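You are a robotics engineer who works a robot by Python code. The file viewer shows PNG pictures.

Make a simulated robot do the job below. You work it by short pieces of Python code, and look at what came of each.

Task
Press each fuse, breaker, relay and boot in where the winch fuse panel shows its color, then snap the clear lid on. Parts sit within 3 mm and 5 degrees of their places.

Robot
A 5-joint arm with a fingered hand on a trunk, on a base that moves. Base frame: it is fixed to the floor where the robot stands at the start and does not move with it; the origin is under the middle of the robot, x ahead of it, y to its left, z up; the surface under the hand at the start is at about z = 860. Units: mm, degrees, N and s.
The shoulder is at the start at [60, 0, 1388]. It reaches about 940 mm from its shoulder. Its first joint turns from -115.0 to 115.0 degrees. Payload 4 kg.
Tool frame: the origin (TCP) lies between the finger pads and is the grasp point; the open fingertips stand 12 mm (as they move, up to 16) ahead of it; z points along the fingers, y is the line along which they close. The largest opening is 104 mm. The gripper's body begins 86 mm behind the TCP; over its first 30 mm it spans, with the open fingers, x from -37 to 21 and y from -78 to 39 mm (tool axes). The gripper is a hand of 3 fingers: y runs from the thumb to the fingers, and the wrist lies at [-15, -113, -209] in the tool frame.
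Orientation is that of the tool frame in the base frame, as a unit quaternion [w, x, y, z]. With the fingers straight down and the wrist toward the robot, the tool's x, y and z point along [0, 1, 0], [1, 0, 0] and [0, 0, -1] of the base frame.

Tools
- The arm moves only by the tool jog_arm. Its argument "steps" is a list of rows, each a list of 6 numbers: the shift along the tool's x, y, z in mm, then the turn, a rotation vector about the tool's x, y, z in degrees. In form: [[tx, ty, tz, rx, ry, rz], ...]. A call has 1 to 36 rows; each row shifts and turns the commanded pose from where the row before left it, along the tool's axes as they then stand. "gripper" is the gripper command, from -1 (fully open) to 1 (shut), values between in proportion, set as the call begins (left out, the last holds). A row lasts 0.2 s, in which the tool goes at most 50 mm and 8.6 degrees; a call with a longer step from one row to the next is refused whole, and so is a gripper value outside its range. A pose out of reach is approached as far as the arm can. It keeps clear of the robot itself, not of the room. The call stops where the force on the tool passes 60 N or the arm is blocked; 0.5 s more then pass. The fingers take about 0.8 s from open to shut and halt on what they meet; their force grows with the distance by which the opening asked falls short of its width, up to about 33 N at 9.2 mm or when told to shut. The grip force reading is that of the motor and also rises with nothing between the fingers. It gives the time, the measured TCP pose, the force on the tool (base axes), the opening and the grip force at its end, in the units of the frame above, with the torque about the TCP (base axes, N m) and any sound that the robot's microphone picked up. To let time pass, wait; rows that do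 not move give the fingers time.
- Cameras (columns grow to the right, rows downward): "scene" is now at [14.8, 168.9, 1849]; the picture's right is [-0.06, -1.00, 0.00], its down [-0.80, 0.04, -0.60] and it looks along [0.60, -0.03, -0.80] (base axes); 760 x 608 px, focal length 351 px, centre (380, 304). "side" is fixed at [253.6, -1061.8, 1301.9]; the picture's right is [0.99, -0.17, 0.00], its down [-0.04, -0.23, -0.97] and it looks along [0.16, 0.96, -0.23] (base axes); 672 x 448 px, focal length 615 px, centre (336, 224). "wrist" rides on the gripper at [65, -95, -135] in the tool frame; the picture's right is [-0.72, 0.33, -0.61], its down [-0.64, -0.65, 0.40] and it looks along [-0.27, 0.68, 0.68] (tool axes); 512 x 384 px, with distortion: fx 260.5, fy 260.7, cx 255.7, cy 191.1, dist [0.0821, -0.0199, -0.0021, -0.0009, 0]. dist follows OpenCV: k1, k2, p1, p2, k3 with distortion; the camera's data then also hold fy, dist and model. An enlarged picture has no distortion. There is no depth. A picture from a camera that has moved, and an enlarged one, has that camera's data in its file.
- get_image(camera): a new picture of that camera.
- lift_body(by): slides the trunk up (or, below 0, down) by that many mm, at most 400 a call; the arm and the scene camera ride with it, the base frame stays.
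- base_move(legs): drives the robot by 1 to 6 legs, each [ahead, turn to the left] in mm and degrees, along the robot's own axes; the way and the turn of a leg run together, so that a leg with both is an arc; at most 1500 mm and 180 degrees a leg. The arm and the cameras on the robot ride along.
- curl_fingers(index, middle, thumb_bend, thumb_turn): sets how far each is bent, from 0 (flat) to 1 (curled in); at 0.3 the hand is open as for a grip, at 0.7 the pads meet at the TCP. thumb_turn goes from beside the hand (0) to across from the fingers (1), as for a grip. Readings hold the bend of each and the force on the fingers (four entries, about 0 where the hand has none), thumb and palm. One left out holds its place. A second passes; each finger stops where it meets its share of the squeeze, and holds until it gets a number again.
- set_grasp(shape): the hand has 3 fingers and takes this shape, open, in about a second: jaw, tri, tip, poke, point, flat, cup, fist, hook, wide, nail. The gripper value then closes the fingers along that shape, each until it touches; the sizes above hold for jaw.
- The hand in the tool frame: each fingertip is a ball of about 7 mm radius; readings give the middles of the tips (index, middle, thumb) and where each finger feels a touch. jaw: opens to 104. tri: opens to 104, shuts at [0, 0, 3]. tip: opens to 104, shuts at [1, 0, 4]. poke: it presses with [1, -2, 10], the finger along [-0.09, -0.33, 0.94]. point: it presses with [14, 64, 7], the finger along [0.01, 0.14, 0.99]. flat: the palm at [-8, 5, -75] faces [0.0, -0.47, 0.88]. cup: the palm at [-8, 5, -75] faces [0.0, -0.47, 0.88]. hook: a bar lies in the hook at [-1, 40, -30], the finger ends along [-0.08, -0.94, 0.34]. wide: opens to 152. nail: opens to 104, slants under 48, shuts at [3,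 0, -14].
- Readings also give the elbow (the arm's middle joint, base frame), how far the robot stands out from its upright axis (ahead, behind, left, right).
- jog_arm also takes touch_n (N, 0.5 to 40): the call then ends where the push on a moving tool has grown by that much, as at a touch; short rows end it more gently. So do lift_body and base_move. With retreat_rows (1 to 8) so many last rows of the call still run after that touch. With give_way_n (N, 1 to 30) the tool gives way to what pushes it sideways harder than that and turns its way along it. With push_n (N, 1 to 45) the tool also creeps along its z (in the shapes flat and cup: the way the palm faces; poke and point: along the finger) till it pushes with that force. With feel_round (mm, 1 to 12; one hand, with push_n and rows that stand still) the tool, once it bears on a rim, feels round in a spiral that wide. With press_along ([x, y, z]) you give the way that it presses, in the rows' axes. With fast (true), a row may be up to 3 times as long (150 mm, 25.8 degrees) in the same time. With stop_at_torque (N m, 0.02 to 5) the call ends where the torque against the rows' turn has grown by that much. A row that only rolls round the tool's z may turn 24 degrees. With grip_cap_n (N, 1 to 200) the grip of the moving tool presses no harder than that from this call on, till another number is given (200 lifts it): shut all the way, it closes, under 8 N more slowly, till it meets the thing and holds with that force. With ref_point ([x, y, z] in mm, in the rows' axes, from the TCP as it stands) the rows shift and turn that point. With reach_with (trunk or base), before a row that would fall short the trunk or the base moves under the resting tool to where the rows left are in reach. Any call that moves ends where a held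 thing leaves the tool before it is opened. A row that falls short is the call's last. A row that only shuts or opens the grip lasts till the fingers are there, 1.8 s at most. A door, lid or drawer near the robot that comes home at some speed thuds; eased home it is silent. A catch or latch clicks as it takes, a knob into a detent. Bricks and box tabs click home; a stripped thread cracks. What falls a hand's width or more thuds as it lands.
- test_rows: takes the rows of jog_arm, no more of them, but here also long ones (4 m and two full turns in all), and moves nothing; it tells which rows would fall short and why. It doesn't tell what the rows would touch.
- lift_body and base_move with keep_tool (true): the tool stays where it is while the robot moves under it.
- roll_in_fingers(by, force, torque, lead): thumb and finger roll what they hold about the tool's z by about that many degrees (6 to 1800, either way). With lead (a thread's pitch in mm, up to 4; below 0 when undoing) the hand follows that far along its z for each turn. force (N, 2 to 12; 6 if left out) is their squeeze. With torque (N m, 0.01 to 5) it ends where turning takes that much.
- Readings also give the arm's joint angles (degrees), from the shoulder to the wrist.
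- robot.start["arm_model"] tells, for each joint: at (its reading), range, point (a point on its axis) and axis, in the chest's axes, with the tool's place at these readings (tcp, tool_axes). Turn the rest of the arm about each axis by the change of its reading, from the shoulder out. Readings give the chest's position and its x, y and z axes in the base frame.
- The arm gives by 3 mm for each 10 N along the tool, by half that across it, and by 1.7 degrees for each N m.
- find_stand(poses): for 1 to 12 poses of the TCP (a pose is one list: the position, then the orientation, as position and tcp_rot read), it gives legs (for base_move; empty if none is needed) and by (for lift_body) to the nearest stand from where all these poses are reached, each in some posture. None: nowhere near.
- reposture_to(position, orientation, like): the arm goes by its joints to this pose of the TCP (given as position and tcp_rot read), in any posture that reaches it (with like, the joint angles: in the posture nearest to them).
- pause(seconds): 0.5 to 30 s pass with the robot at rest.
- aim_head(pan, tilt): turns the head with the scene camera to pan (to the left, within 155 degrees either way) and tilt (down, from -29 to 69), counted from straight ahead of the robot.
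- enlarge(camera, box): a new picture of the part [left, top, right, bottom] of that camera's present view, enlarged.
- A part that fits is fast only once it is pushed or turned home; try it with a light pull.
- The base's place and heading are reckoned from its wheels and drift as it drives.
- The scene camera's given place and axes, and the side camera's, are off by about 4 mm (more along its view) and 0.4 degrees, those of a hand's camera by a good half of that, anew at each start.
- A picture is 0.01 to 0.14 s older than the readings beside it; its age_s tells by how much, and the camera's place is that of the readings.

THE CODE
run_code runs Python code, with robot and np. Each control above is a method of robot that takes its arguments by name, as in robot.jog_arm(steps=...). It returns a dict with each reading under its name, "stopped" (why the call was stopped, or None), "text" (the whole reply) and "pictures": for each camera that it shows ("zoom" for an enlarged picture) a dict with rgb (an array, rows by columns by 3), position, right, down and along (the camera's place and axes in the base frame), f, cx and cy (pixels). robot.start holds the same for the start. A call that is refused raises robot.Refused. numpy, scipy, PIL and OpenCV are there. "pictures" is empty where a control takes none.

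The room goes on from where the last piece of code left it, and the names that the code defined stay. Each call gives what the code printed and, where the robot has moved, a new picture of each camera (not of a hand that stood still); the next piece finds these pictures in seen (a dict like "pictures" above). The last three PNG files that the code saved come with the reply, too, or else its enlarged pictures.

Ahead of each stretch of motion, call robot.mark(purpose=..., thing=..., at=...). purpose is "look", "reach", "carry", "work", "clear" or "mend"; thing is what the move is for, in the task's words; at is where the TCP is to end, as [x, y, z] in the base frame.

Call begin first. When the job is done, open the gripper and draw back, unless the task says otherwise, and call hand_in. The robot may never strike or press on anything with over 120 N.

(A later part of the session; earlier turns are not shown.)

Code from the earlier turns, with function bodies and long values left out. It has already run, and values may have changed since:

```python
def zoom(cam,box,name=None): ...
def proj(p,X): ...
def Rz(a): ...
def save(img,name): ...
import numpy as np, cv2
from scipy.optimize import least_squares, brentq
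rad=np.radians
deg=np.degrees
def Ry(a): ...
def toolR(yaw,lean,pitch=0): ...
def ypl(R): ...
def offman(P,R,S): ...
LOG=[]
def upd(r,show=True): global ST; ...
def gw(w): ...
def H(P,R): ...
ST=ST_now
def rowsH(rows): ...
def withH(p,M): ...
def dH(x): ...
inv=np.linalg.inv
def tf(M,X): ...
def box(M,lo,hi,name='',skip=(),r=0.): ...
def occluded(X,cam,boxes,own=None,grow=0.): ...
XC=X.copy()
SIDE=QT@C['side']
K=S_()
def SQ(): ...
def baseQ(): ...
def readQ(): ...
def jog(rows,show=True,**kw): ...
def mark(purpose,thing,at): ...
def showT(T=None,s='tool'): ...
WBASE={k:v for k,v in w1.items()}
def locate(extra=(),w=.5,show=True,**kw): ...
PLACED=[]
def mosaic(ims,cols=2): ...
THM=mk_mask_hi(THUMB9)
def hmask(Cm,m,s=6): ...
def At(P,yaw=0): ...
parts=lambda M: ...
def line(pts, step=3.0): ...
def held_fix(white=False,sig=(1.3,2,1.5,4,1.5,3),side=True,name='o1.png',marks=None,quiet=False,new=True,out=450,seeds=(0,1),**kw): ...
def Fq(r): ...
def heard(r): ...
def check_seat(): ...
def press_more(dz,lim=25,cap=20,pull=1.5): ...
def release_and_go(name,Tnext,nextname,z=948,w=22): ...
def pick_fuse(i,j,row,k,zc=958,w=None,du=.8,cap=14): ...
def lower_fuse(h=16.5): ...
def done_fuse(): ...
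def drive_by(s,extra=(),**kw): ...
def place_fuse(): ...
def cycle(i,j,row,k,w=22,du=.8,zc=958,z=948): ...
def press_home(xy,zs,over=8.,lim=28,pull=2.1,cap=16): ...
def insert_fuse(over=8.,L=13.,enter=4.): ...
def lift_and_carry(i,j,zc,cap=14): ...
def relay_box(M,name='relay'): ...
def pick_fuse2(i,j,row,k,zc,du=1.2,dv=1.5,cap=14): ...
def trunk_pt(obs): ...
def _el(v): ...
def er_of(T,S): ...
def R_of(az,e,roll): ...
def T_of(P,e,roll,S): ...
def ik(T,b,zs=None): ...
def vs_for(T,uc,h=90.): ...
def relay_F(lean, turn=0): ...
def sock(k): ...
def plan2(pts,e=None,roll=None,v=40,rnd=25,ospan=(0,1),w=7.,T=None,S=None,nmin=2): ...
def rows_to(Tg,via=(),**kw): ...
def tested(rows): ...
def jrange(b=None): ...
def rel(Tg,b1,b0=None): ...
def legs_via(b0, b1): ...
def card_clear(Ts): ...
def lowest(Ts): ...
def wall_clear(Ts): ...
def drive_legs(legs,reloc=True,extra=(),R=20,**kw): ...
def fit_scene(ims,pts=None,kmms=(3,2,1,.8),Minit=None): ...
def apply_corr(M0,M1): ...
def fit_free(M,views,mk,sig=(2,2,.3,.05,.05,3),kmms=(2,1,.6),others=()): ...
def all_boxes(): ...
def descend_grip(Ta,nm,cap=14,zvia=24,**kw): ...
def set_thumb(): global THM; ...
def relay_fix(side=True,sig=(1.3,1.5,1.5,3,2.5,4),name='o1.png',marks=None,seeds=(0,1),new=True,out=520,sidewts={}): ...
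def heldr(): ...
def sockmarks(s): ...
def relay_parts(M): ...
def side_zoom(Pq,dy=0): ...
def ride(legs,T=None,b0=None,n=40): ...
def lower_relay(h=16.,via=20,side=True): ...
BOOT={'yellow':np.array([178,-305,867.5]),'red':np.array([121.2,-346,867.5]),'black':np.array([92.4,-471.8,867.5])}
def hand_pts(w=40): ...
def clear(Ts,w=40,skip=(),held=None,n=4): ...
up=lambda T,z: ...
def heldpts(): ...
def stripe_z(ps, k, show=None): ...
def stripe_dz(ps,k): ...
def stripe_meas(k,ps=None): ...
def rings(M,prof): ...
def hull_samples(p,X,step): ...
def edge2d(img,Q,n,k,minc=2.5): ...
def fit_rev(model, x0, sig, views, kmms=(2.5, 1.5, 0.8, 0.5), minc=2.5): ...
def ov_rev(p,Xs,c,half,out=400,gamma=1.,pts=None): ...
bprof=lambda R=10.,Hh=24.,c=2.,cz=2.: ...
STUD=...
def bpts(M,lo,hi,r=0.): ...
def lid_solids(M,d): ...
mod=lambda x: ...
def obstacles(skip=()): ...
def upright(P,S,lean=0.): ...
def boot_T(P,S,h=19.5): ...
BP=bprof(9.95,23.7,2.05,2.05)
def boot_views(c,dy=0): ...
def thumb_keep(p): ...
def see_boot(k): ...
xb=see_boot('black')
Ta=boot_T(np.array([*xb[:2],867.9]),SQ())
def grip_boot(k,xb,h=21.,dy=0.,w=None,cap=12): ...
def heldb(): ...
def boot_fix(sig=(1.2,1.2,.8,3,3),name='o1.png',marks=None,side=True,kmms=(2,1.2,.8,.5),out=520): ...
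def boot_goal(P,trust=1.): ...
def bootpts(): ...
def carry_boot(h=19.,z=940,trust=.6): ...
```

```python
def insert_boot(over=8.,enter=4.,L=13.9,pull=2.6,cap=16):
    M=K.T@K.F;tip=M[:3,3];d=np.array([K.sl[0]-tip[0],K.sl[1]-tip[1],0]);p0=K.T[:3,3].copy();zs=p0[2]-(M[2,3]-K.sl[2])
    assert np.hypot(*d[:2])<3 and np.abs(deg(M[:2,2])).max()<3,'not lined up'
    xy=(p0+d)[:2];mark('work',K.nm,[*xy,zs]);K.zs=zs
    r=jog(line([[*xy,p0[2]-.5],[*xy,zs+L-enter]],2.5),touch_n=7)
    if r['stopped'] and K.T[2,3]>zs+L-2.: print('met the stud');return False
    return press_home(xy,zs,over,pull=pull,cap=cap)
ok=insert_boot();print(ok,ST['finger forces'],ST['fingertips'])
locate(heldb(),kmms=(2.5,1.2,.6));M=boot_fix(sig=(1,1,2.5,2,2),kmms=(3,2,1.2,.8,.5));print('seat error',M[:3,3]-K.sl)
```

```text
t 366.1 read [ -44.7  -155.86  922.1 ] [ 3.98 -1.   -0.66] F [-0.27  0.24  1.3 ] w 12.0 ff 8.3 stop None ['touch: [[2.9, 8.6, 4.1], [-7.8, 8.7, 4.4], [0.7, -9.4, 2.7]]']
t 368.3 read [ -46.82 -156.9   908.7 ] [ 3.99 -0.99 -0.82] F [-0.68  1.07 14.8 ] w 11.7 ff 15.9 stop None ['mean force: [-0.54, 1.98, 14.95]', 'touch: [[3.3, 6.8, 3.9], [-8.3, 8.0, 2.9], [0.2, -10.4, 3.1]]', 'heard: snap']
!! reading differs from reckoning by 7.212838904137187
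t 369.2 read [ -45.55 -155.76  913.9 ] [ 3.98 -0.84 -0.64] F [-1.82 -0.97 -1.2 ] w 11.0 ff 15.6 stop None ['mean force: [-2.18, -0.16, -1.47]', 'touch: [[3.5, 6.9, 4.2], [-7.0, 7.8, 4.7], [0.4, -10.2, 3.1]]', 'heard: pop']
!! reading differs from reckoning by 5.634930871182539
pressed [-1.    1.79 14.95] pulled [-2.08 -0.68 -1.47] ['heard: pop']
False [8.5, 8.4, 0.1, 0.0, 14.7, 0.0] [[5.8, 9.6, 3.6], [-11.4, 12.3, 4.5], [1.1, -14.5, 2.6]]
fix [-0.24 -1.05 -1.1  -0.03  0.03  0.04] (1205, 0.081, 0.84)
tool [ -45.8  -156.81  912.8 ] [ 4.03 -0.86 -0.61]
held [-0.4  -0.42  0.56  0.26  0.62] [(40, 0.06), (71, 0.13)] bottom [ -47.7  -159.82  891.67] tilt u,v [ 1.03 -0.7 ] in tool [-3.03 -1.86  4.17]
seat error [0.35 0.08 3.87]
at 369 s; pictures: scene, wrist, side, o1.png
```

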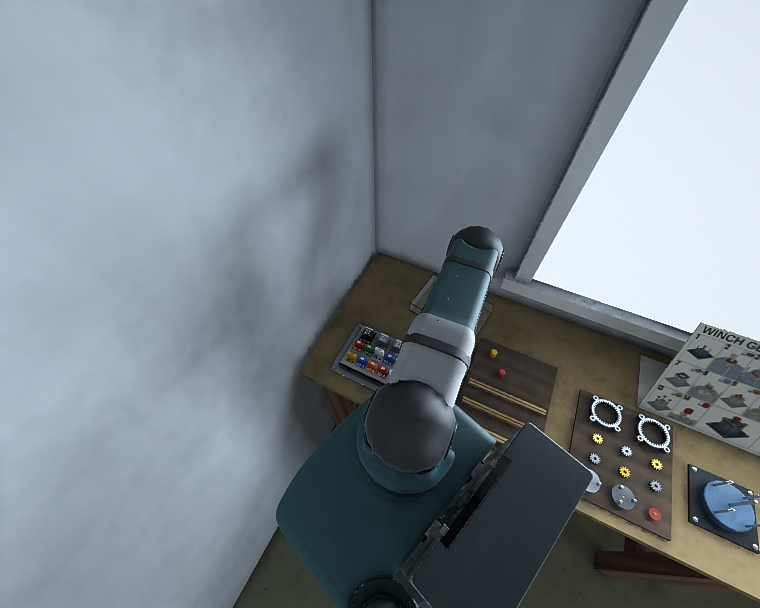

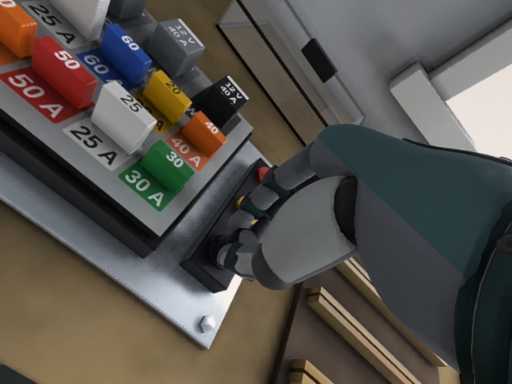

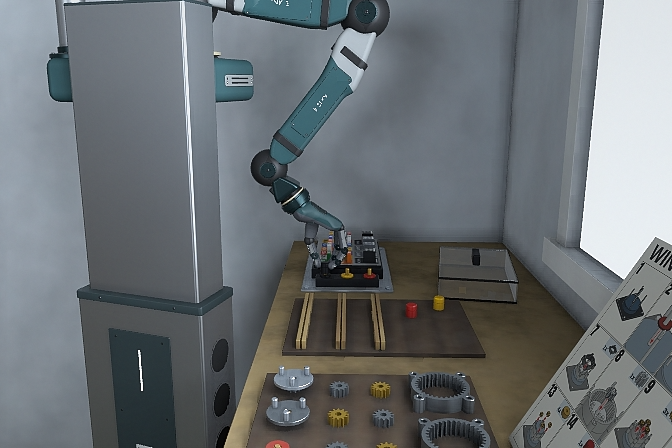

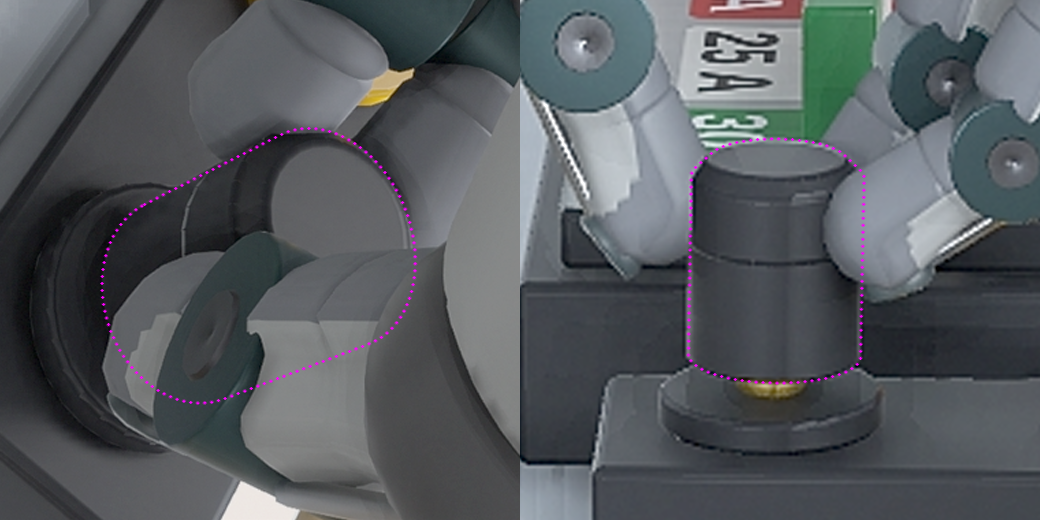

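```python
def light_pull(target=3.5,k=2.3,dxy=(0,0)):
    # ease off to almost no load, read the force, then pull just enough
    f=Fq(LOG[-1]);K.T=readQ();hs=[]
    for aim in (1.5,-target):
        dz=(f[2]-aim)/k
        if dz<.3: continue
        p=K.T[:3,3].copy();r=jog(line([p+[-0*f[0],-0*f[1],dz]],4)+[[0]*6]*2,show=False);f=Fq(r);K.T=readQ();hs+=heard(r);print('  up',round(dz,1),'force',f,heard(r))
        if hs or f[2]<-target*.7: break
    return f[2]<-1.8 and not hs
p0=K.T[:3,3].copy();zs=p0[2]-3.87;xy=p0[:2]+[-.8,-.2]
mark('mend',K.nm,[*xy,zs+16])
jog(line([[*xy,zs+15.5]],5));print(heard(LOG[-1]))
locate(heldb(),kmms=(2.5,1.2,.6));M=boot_fix(sig=(.8,.8,1,2,2),marks=np.array([K.sl+[0,0,13.9]]))
```

```text
t 370.3 read [ -44.8  -156.07  924.3 ] [ 3.84 -0.93 -0.57] F [ 0.82 -0.41  0.5 ] w 11.4 ff 11.2 stop None ['touch: [[1.9, 8.6, 3.5], [-8.4, 9.6, 4.1], [1.0, -8.7, 2.7]]']
[]
fix [ 0.54 -0.14 -0.   -0.06 -0.03 -0.02] (1346, 0.077, 0.85)
tool [ -46.05 -157.15  924.43] [ 4.   -0.94 -0.63]
held [ 0.36 -0.03  0.03 -0.4   0.67] [(42, 0.05), (71, 0.22)] bottom [ -47.77 -160.32  903.33] tilt u,v [ 1.65 -0.17] in tool [-3.06 -1.49  4.15]
at 370 s; pictures: scene, wrist, side, o1.png
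```

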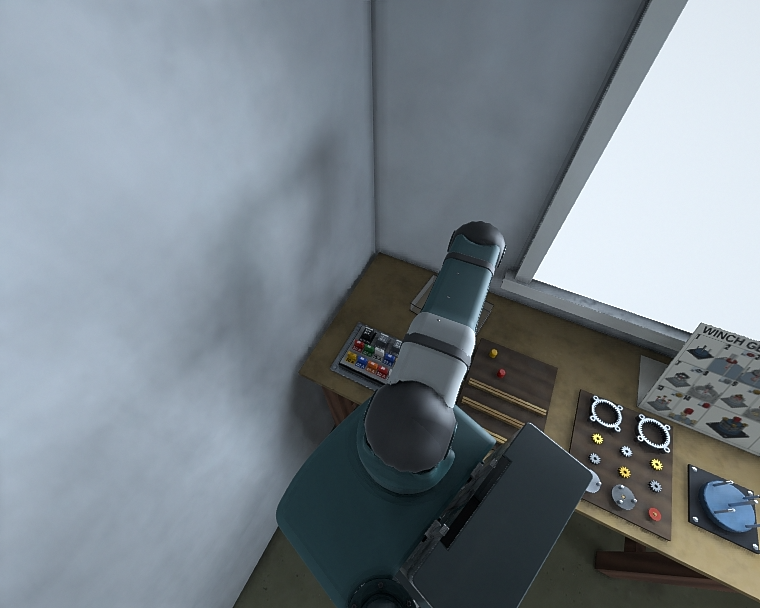

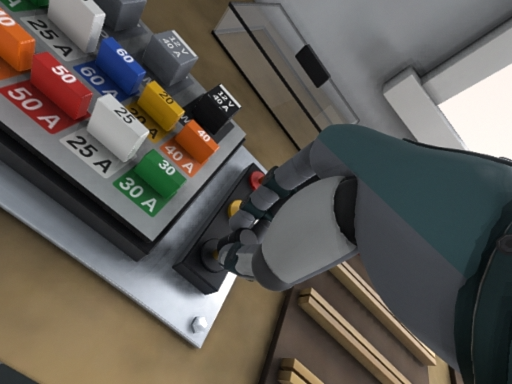

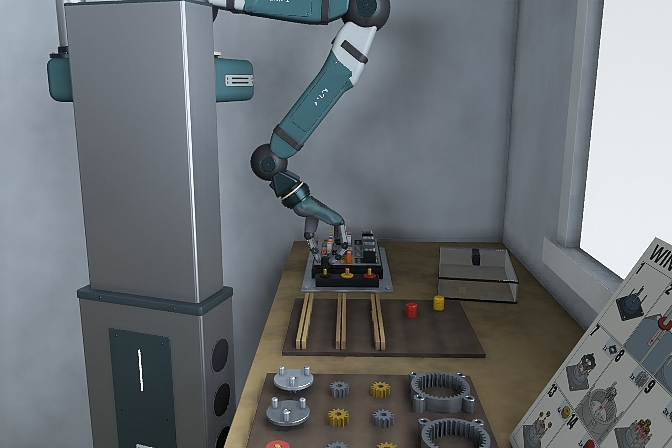

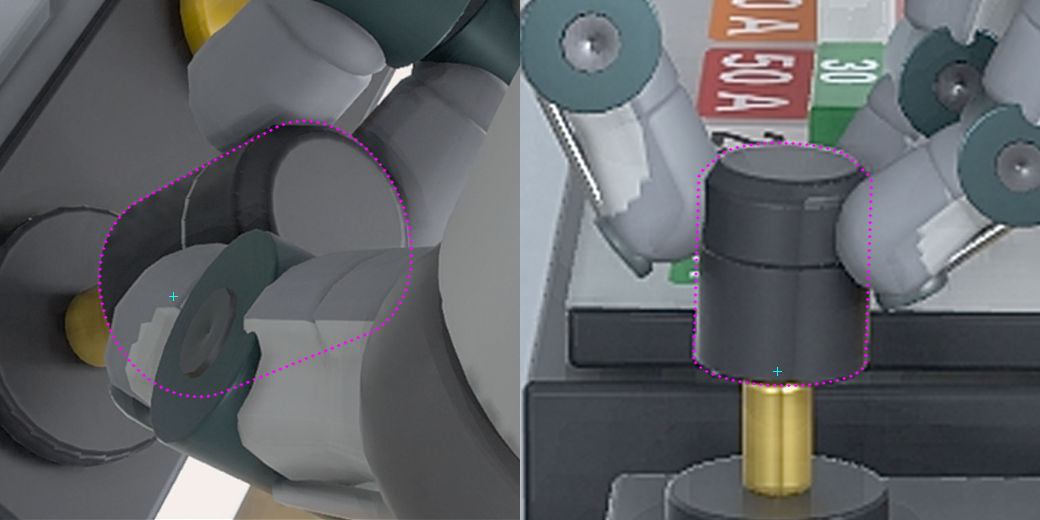

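```python
def insert_boot(over=8.5,enter=4.,L=13.9,cap=16,lim=26):
    M=K.T@K.F;h=M[2,3]-K.sl[2];T1=boot_goal(K.sl+[0,0,min(h-.4,L+1.5)]);d=T1[:3,3]-K.T[:3,3]
    assert np.hypot(*d[:2])<4.5 and np.abs(deg(M[:2,2])).max()<5,'not lined up'
    zs=T1[2,3]-min(h-.4,L+1.5);xy=T1[:2,3].copy();mark('work',K.nm,[*xy,zs])
    rows=rows_to(T1,v=2.5,w=2.,nmin=1);rows=[list(np.round(np.sum(rows,0),4))];Tk=K.T.copy();K.T=Tk@rowsH(rows);rows+=line([[*xy,zs+L-enter]],2.5);K.T=Tk
    r=jog([[float(a) for a in q] for q in rows],touch_n=7)
    if r['stopped'] and K.T[2,3]>zs+L-2.: print('met the stud');return False
    r=jog(line([[*xy,zs-over]],2.5)+[[0]*6]*2,touch_n=lim,gripper=1,grip_cap_n=cap);print('pressed',Fq(r),heard(r))
    if not heard(r) or r['stopped']: K.T=readQ();return False
    return light_pull(3.2)
M=K.T@K.F;piv=H([0,0,12.],np.eye(3));K.F=K.F@piv@dH([0,0,0,0,.7,0])@inv(piv);print(deg((K.T@K.F)[:2,2]))
ok=insert_boot();print(ok,ST['finger forces'],ST['fingertips'])
locate(heldb(),kmms=(2.5,1.2,.6));M=boot_fix(sig=(1,1,2.5,2,2),kmms=(3,2,1.2,.8,.5));print('seat error',M[:3,3]-K.sl)
```

```text
[ 2.35 -0.13]
t 371.4 read [ -48.15 -156.88  919.4 ] [ 4.76 -1.54 -3.05] F [1.14 0.39 0.  ] w 11.5 ff 11.0 stop None ['touch: [[1.4, 7.6, 4.1], [-8.9, 8.9, 3.9], [0.0, -7.9, 2.8]]']
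t 373.6 read [ -47.95 -158.07  907.7 ] [ 4.92 -1.37 -3.2 ] F [-1.79 -1.07 20.3 ] w 12.9 ff 15.8 stop None ['mean force: [-1.52, 0.19, 20.84]', 'touch: [[3.2, 7.1, 4.7], [-9.2, 9.0, 4.1], [0.4, -8.7, 3.0]]', 'heard: snap']
!! reading differs from reckoning by 7.433162242872006
pressed [-1.52 -0.18 20.84] ['heard: snap']
!! reading differs from reckoning by 5.990152830943904
  up 8.4 force [-1.06 -0.33 -0.8 ] []
  up 1.0 force [-0.51 -0.19 -2.58] []
True [9.0, 7.8, 0.0, 0.0, 13.1, 0.0] [[5.7, 10.3, 3.8], [-11.4, 12.3, 4.5], [0.3, -13.8, 3.2]]
fix [ 1.09  0.21 -1.17 -0.08 -0.01 -0.17] (1198, 0.09, 0.83)
tool [ -46.96 -156.64  909.23] [ 4.75 -1.39 -2.96]
held [-0.38  0.26  0.29  1.13 -1.27] [(34, 0.13), (68, 0.08)] bottom [ -47.99 -159.37  888.37] tilt u,v [-1.18 -1.08] in tool [-2.83 -1.82  3.84]
seat error [0.06 0.53 0.57]
at 376 s; pictures: scene, wrist, side, o1.png
```

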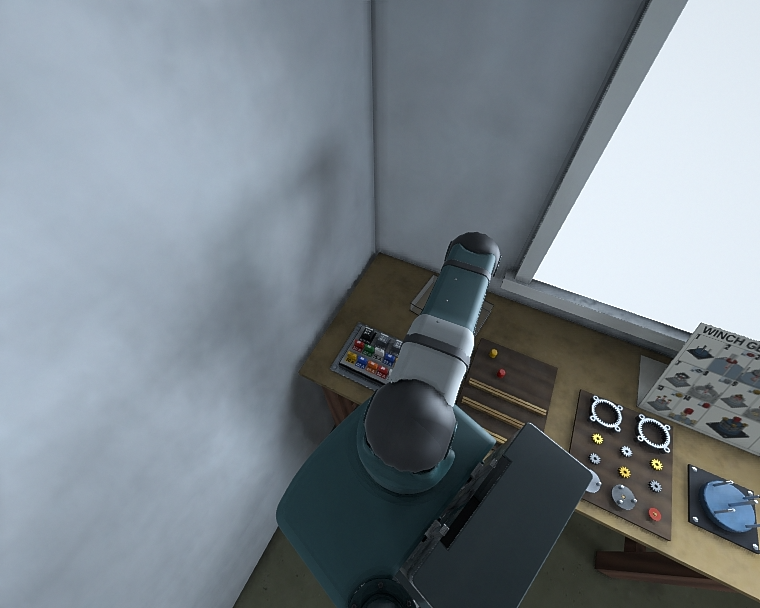

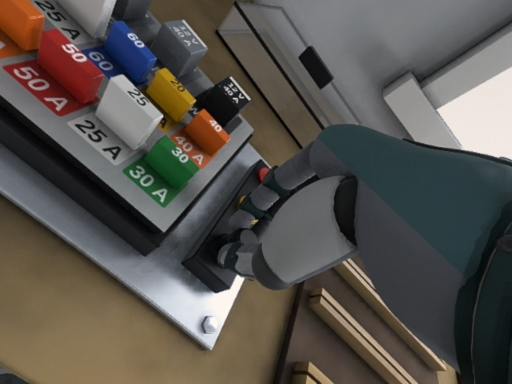

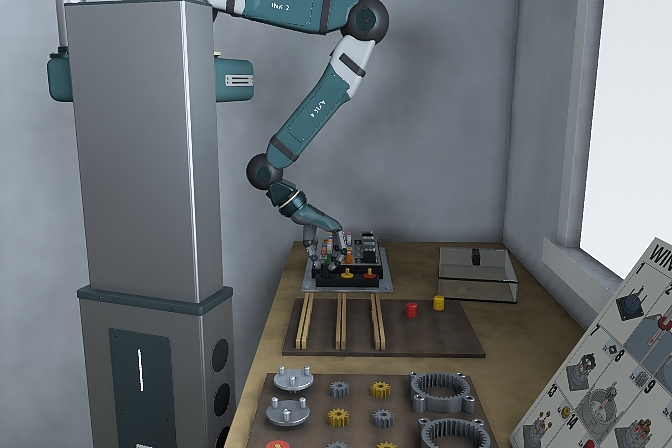

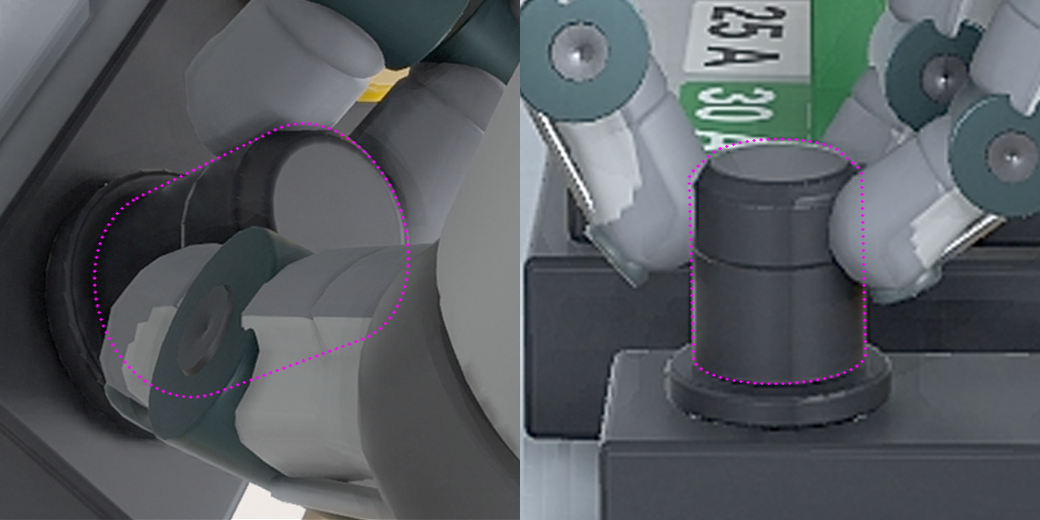

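```python
def done_boot(): PLACED.append(box(At(K.sl),[-9,-9,0],[9,9,24.],'placed',skip=tuple(range(12))))
def release_to_boot(k,w=29,z=948):
    Th=up(boot_T(np.array([*BOOT[k][:2],867.9]),SQ(),20.5),30);p0=K.T[:3,3].copy();Tc=up(K.T,1.1);g=Th[:3,3]
    rows=rows_to(Th,via=[[p0[0],p0[1],z],[g[0]-6,g[1]+4,z-6]],v=38,w=8.,rnd=20,ospan=(.1,.95),T=Tc);print(len(rows),jrange()[:,5],clear(K.poses[2:],w,n=5))
    mark('reach',k+' boot',g);K.T=Tc
    jog([[0]*6]*2+rows,gripper=gw(w),grip_cap_n=12);print(ST['fingertips'],heard(LOG[-1]))
    locate(kmms=(4,2.5,1.2,.6),w=1.);return see_boot(k)
def boot_seat(k,name='o2.png'):
    ps=withH(side_zoom(STUD[k]+[0,0,12]),SIDE);mod=lambda x:[rings(H(STUD[k]+[x[0],0,x[1]],Ry(rad(x[2]))),BP)]
    x,q=fit_rev(mod,[0,0,0],[1,2,3],[(ps,None,1.)],kmms=(1.5,.8,.5),minc=1.5);print(k,'boot seat du,dz,tilt',x,q)
    im=ov_rev(ps,mod(x),STUD[k]+[0,0,12],24,450,.6)
    if name: save(im,name)
    return im
done_boot();xb=release_to_boot('yellow');boot_seat('black');
```

```text
11 [327.55 498.38] [('yellow', 13.7), ('placed[-48, -160]', 15.6), ('stud black', 26.7), ('stud yellow', 34.5), ('tray', 34.9)]
t 379.6 read [ 178.73 -303.98  918.7 ] [-15.36  -0.26   0.02] F [ 0.36 -0.22 -0.3 ] w 29.6 ff 0.0 stop None []
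[[5.4, 22.5, 4.8], [-11.1, 22.0, 4.2], [-0.2, -22.2, 2.8]] []
fix [ 0.16 -1.75  0.87 -0.1   0.03  0.01] (74, 0.065, 0.89)
tool [ 177.87 -305.27  919.27] [-15.43  -0.21  -0.03]
yellow at [ 177.15 -305.55  868.03] moved [-0.02 -0.11] [(74, 0.02), (109, 0.04)]
black boot seat du,dz,tilt [-0.38  0.64  2.43] [(106, 0.15)]
at 380 s; pictures: scene, wrist, side, o1.png, o2.png
```

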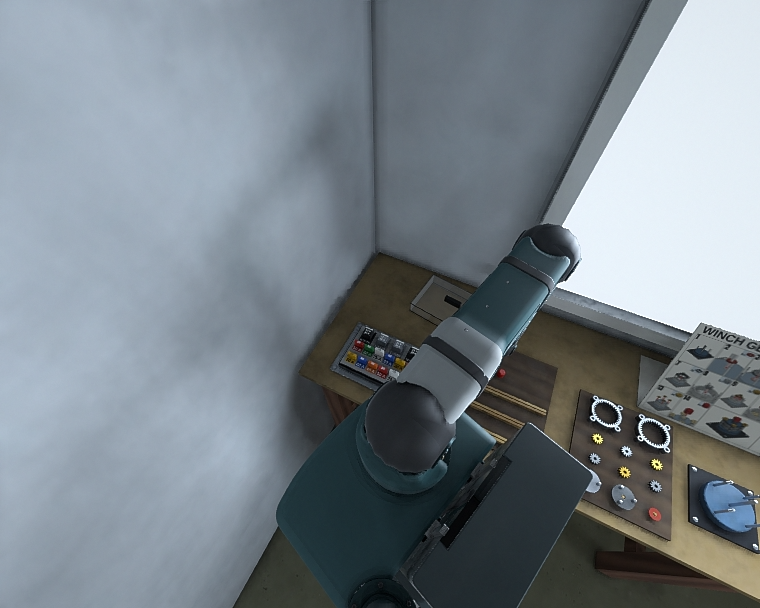

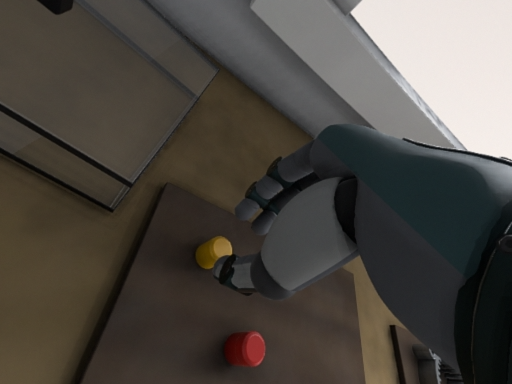

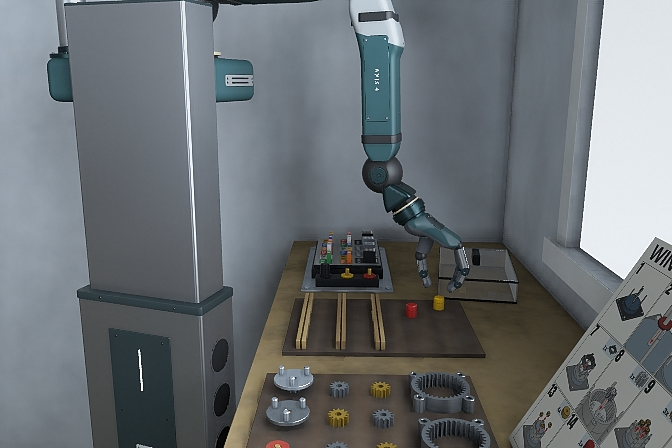

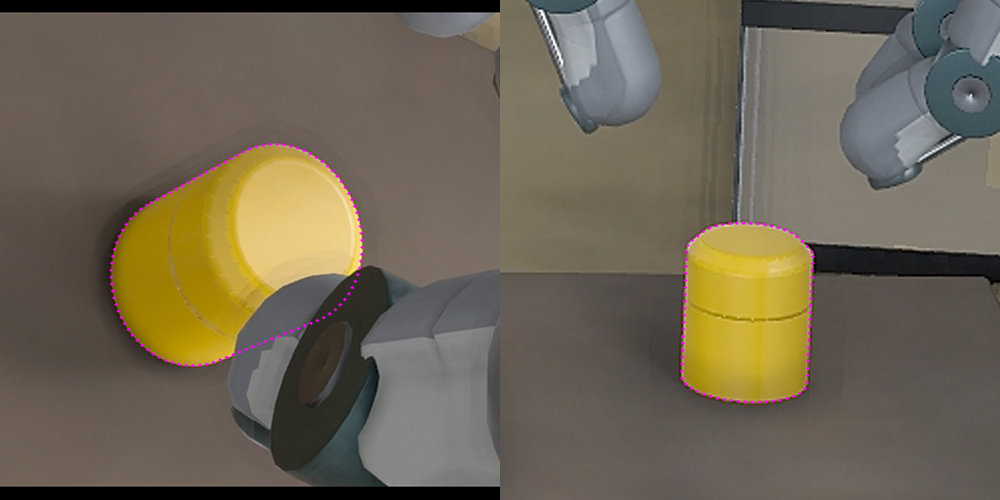

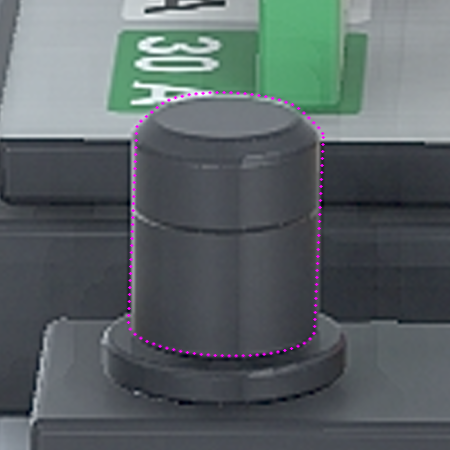

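```python
grip_boot('yellow',xb,h=19.8,dy=.8)
assert min(ST['finger forces'][0],ST['finger forces'][1],ST['finger forces'][4])>2
locate(heldb(),kmms=(2.5,1.2,.6),w=.3);M=boot_fix(name='o2.png')
assert np.abs(deg(M[:2,2])).max()<5
M=carry_boot(h=20.,z=945)
```

```text
t 381.1 read [ 176.83 -302.74  886.6 ] [-15.53   0.04  -0.16] F [-0.39  0.32 -0.2 ] w 29.6 ff 0.0 stop None []
t 382.2 read [ 176.93 -302.72  887.1 ] [-15.53   0.04  -0.16] F [0.71 0.9  1.7 ] w 11.8 ff 5.3 stop None ['mean force: [0.13, 0.18, 0.09]', 'touch: [[2.5, 5.1, 4.7], -, [-1.5, -12.6, 4.3]]']
[1.1, 0.1, 0.0, 0.0, 0.9, 0.1] [[5.7, 8.6, 4.7], [-11.1, 13.2, 4.0], [0.8, -18.9, 2.8]]
Traceback (most recent call last):
  File "code137", line 2, in <module>
    assert min(ST['finger forces'][0],ST['finger forces'][1],ST['finger forces'][4])>2
           ^^^^^^^^^^^^^^^^^^^^^^^^^^^^^^^^^^^^^^^^^^^^^^^^^^^^^^^^^^^^^^^^^^^^^^^^^^^
AssertionError
at 382 s; pictures: scene, wrist, side
```

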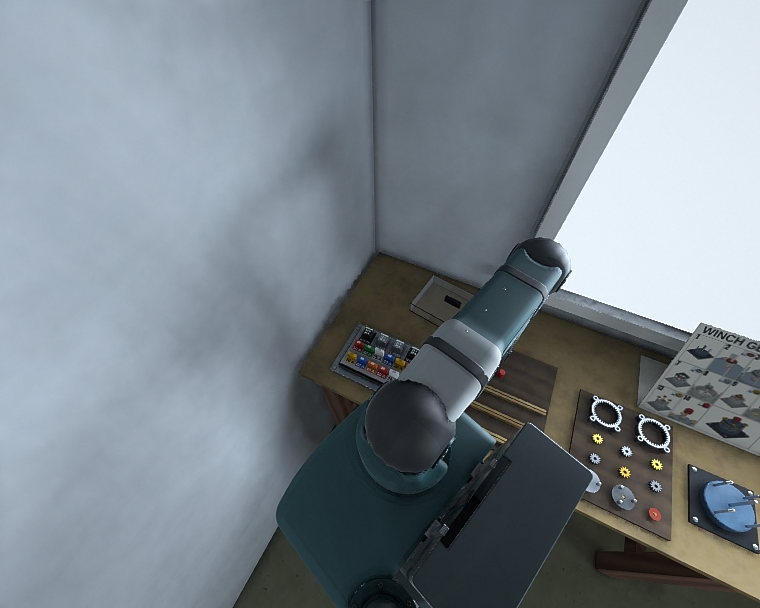

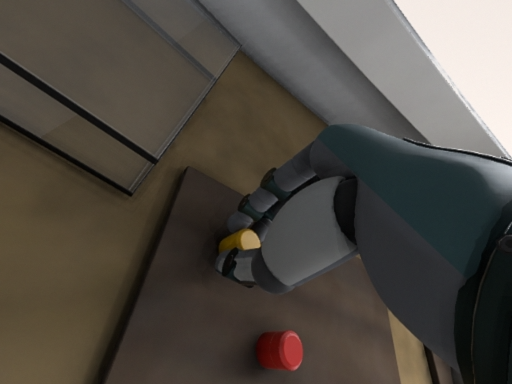

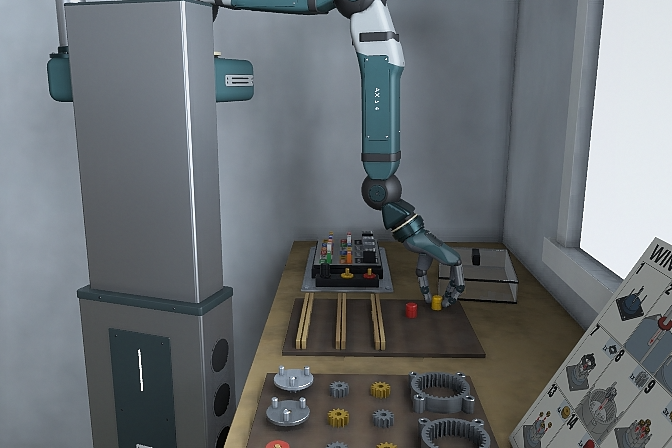

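```python
r=upd(robot.pause(seconds=.5));print(r['finger forces'],r['fingertips'])
locate(heldb(),kmms=(2.5,1.2,.6),w=.3);M=boot_fix(sig=(2,2,.8,4,4),kmms=(3,2,1.2,.8,.5))
```

```text
t 382.7 read [ 176.64 -302.79  886.9 ] [-15.53   0.04  -0.16] F [ 0.27 -0.66  1.3 ] w 11.8 ff 8.8 stop None ['mean force: [-0.5, -0.19, 0.43]', 'touch: [[2.3, 6.2, 3.7], [-9.6, 7.6, 4.4], [-0.7, -10.3, 3.9]]']
[2.6, 4.3, 0.1, 0.0, 7.2, 0.0] [[5.9, 10.1, 2.5], [-11.3, 12.2, 5.1], [0.9, -16.5, 2.9]]
fix [-0.38 -0.25 -1.89  0.2  -0.02 -0.05] (66, 0.047, 0.89)
tool [ 178.07 -304.09  885.81] [-15.42   0.07   0.04]
held [-2.29 -1.06  2.6   0.29 -0.8 ] [(47, 0.03), (90, 0.05)] bottom [ 174.52 -306.14  868.61] tilt u,v [-0.87 -0.27] in tool [-3.07 -3.11  0.2 ]
at 383 s; pictures: scene, wrist, side, o1.png
```

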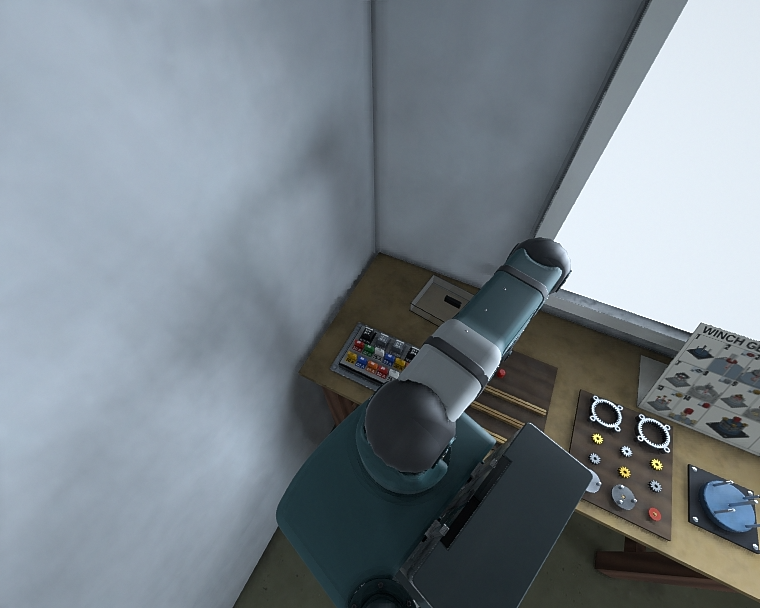

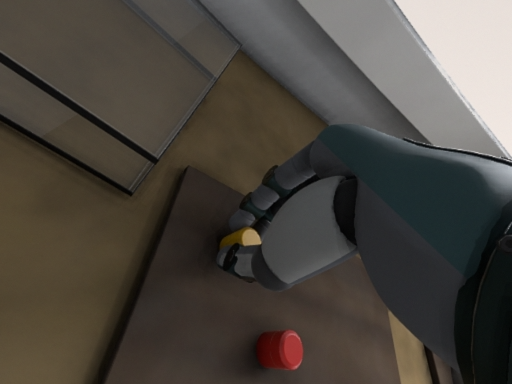

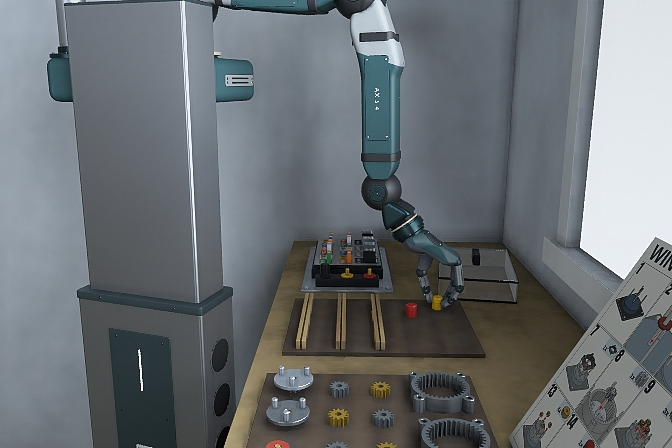

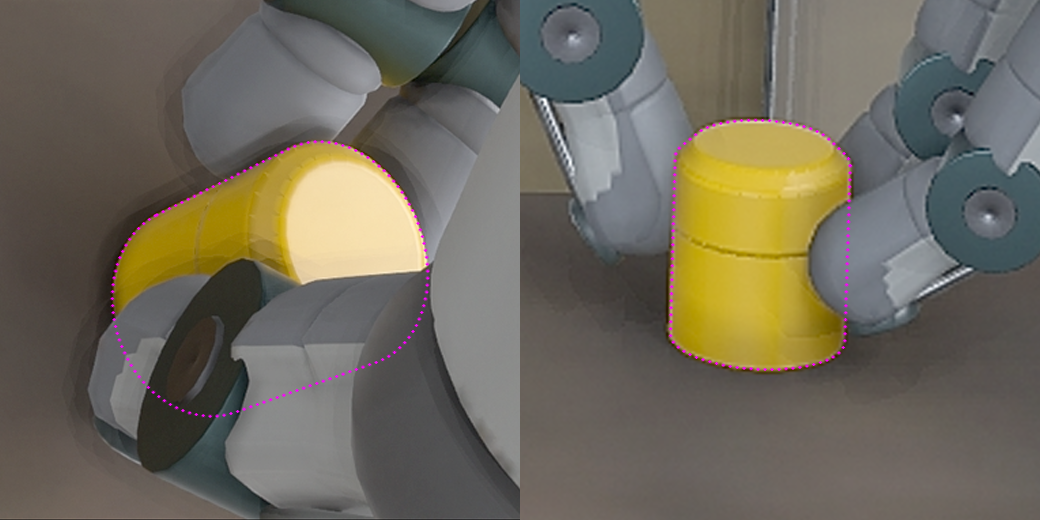

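```python
M=carry_boot(h=20.5,z=942)
```

```text
10 [356.33 520.05] [('stud yellow', 6.8), ('placed[-48, -160]', 16.7), ('stud red', 20.4), ('studblock', 24.6)]
t 385.1 read [   3.26 -157.85  926.3 ] [ 2.81 -0.21  0.47] F [ 0.39  0.1  -0.3 ] w 10.6 ff 8.2 stop None ['touch: [[1.7, 6.0, 4.1], [-9.1, 7.6, 4.0], [-2.5, -11.5, 4.0]]']
[2.7, 5.8, 0.1, 0.0, 8.0, 0.0]
fix [ 0.09  0.91 -0.2   0.    0.02 -0.2 ] (1151, 0.08, 0.83)
tool [   3.01 -155.81  925.27] [ 2.89 -0.28  0.51]
held [ 0.25 -0.9  -0.94 -0.09  0.21] [(44, 0.03), (75, 0.06)] bottom [   0.39 -159.9   907.16] tilt u,v [-0.08 -0.06] in tool [-3.96 -2.84  1.15]
at 385 s; pictures: scene, wrist, side, o1.png
```

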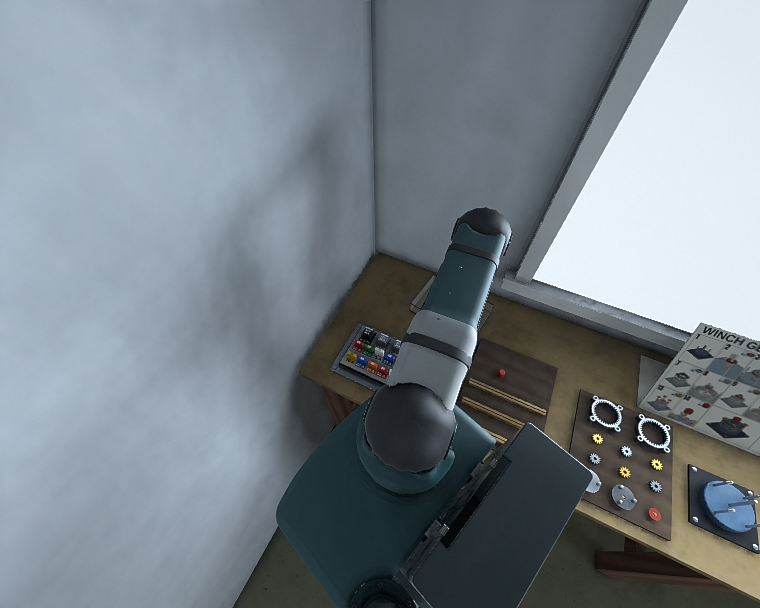

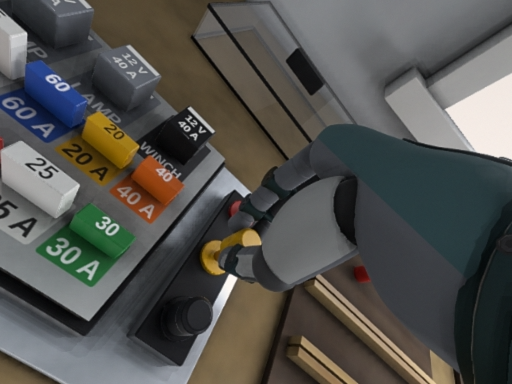

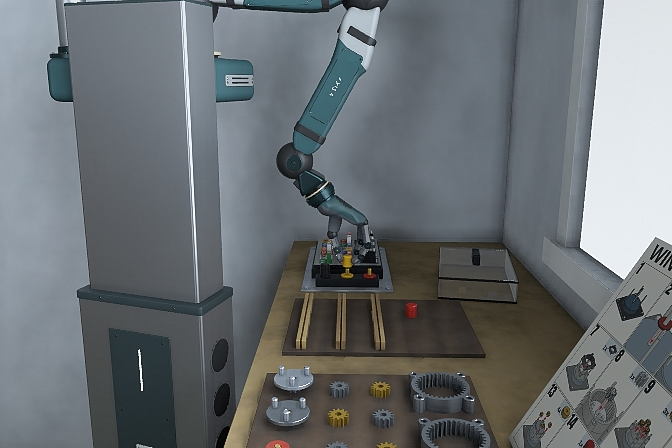

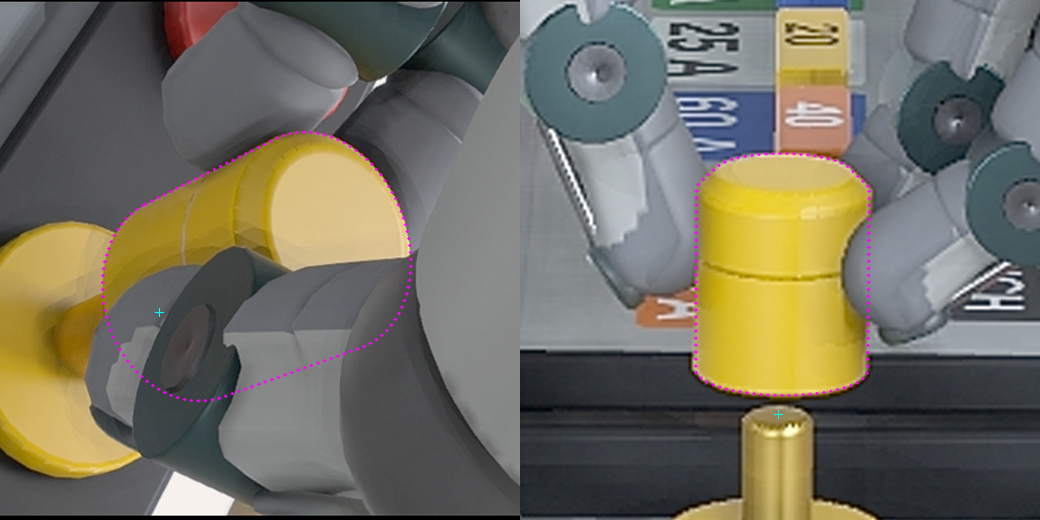

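```python
ok=insert_boot(cap=15);print(ok,ST['finger forces'],ST['fingertips'])
locate(heldb(),kmms=(2.5,1.2,.6));M=boot_fix(sig=(1,1,2.5,2,2),kmms=(3,2,1.2,.8,.5));print('seat error',M[:3,3]-K.sl)
```

```text
t 386.2 read [   2.92 -155.01  918.1 ] [ 3.3  -0.46  0.53] F [-0.24  0.56 -0.1 ] w 10.5 ff 8.6 stop None ['touch: [[1.3, 5.6, 3.8], [-9.1, 8.4, 3.9], [-2.0, -11.0, 4.0]]']
t 388.4 read [   2.19 -154.99  903.9 ] [ 3.39 -0.51  0.28] F [-0.51  0.8  15.3 ] w 11.7 ff 15.8 stop None ['mean force: [-1.02, 1.93, 15.3]', 'touch: [[2.4, 4.6, 3.4], [-9.4, 6.9, 3.1], [-1.5, -11.4, 1.8]]', 'heard: snap']
!! reading differs from reckoning by 6.57337390370117
pressed [-1.46  1.63 15.3 ] ['heard: snap']
  up 6.0 force [-0.74  0.24  2.69] []
  up 2.6 force [-0.82 -0.1  -0.49] []
False [3.5, 6.9, 0.0, 0.1, 10.0, 0.0] [[6.0, 9.4, 4.1], [-11.8, 12.4, 4.8], [0.4, -15.2, 3.7]]
fix [ 1.04  1.56 -0.49  0.09  0.11 -0.11] (1046, 0.076, 0.86)
tool [   2.3  -155.1   905.81] [ 3.28 -0.43  0.55]
held [ 0.2  -0.49  0.56 -0.76 -0.81] [(40, 0.05), (70, 0.07)] bottom [   0.16 -159.93  888.28] tilt u,v [-0.9  0.8] in tool [-4.44 -2.66  0.59]
seat error [ 0.08 -0.03  0.48]
at 390 s; pictures: scene, wrist, side, o1.png
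```

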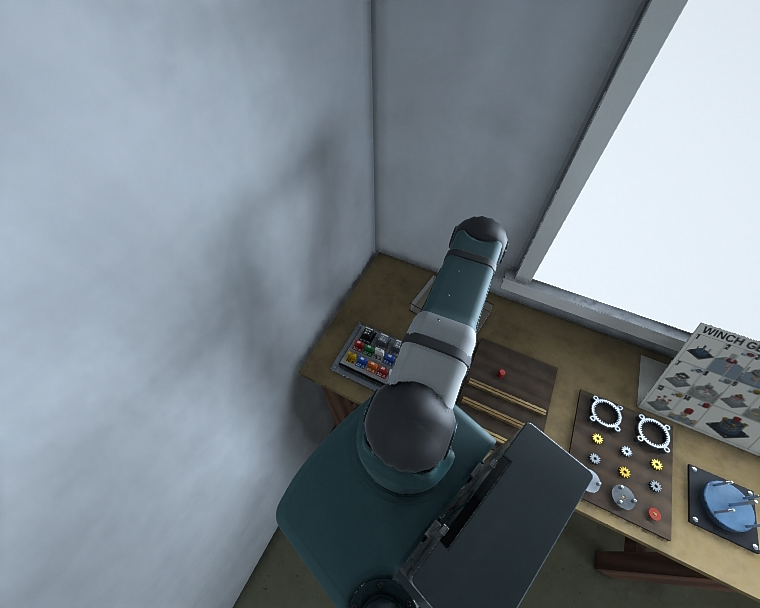

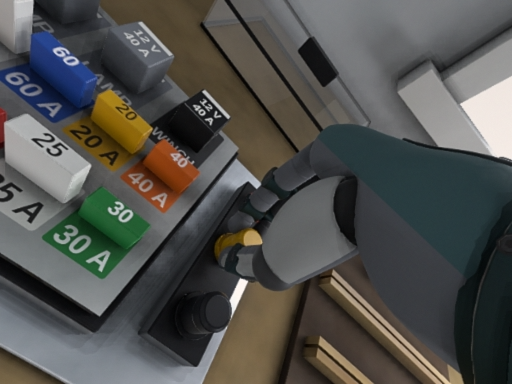

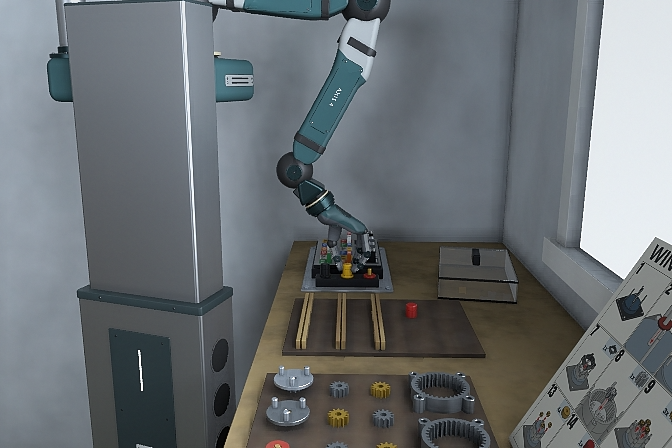

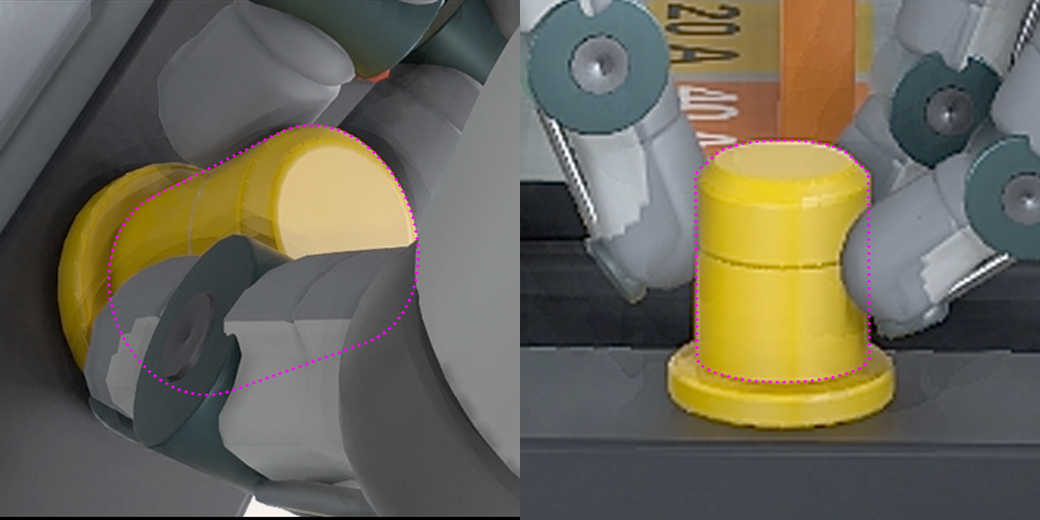

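```python
p=K.T[:3,3].copy();r=jog(line([p+[0,0,1.6]],4)+[[0]*6]*2);f=Fq(r);K.T=readQ();print(f,heard(r),ST['finger forces']);boot_seat('yellow');
```

```text
t 391.0 read [   1.86 -156.17  906.8 ] [ 3.25 -0.54  0.6 ] F [-1.33  1.63 -5.4 ] w 9.8 ff 15.6 stop None ['mean force: [-1.09, 1.57, -4.72]', 'touch: [[2.7, 5.1, 4.2], [-10.2, 7.9, 3.9], [-1.4, -10.3, 2.4]]']
[-1.44  1.26 -4.72] [] [4.9, 7.2, 0.0, 0.1, 12.9, 0.0]
yellow boot seat du,dz,tilt [-0.05  0.53  0.  ] [(99, 0.11)]
at 391 s; pictures: scene, wrist, side, o2.png
```

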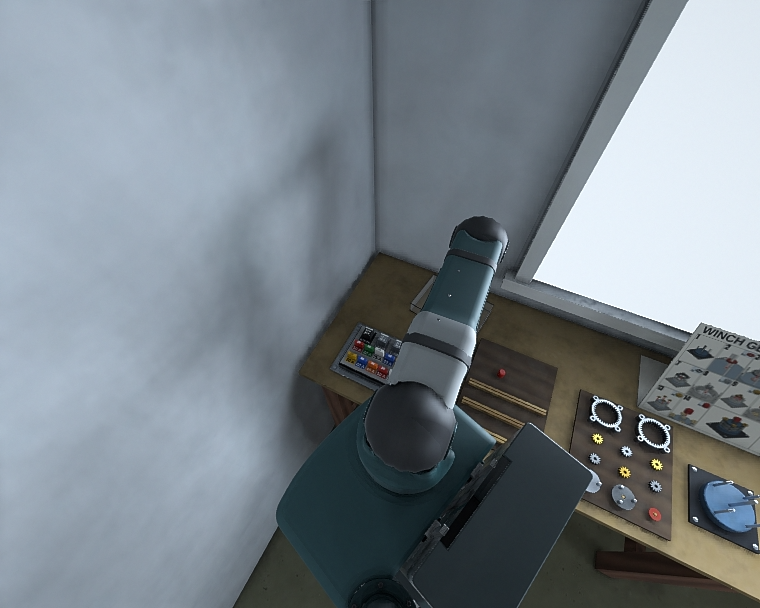

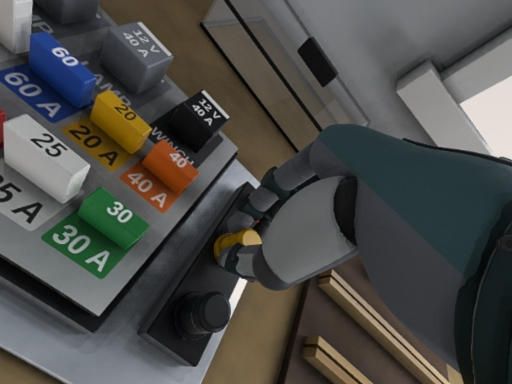

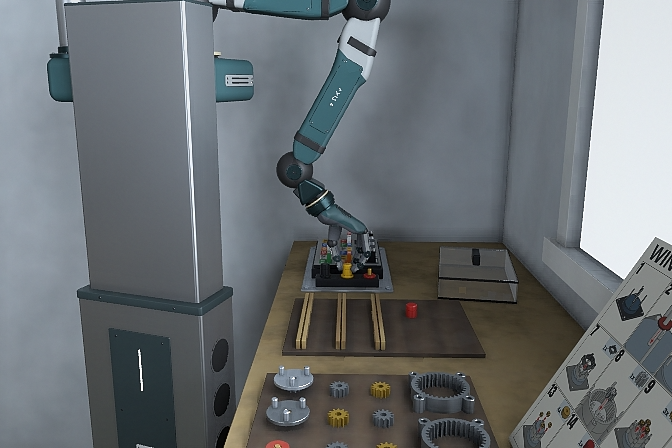

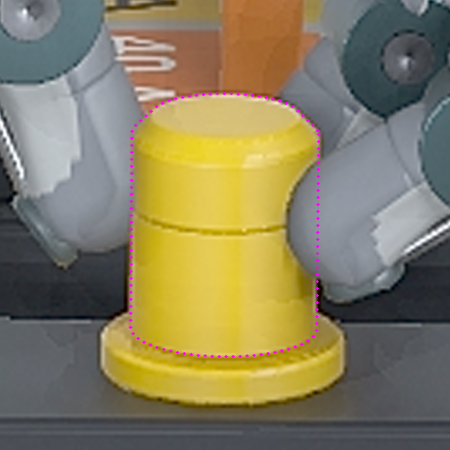

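```python
done_boot();xb=release_to_boot('red',w=26);save(mosaic([boot_seat('black',None),boot_seat('yellow',None)]),'o2.png')
```

```text
10 [353.03 466.58] [('red', 12.6), ('placed[0, -160]', 14.7), ('placed[-48, -160]', 21.3), ('stud yellow', 25.8), ('stud black', 32.2)]
t 395.4 read [ 120.31 -342.91  917.1 ] [-22.04  -0.05   0.15] F [ 1.19  0.19 -0.6 ] w 26.0 ff 0.0 stop None []
[[5.8, 19.9, 3.3], [-11.4, 20.6, 3.0], [-0.7, -20.4, 3.0]] []
fix [-0.68  0.05 -0.43 -0.05  0.2   0.11] (505, 0.089, 0.89)
tool [ 120.47 -344.14  917.97] [-22.12  -0.07   0.19]
red at [ 120.35 -346.63  868.22] moved [-0.04 -0.6 ] [(70, 0.03), (109, 0.06)]
black boot seat du,dz,tilt [-0.37  0.63  2.46] [(107, 0.15)]
yellow boot seat du,dz,tilt [-0.39  0.56  1.38] [(108, 0.07)]
at 395 s; pictures: scene, wrist, side, o1.png, o2.png
```

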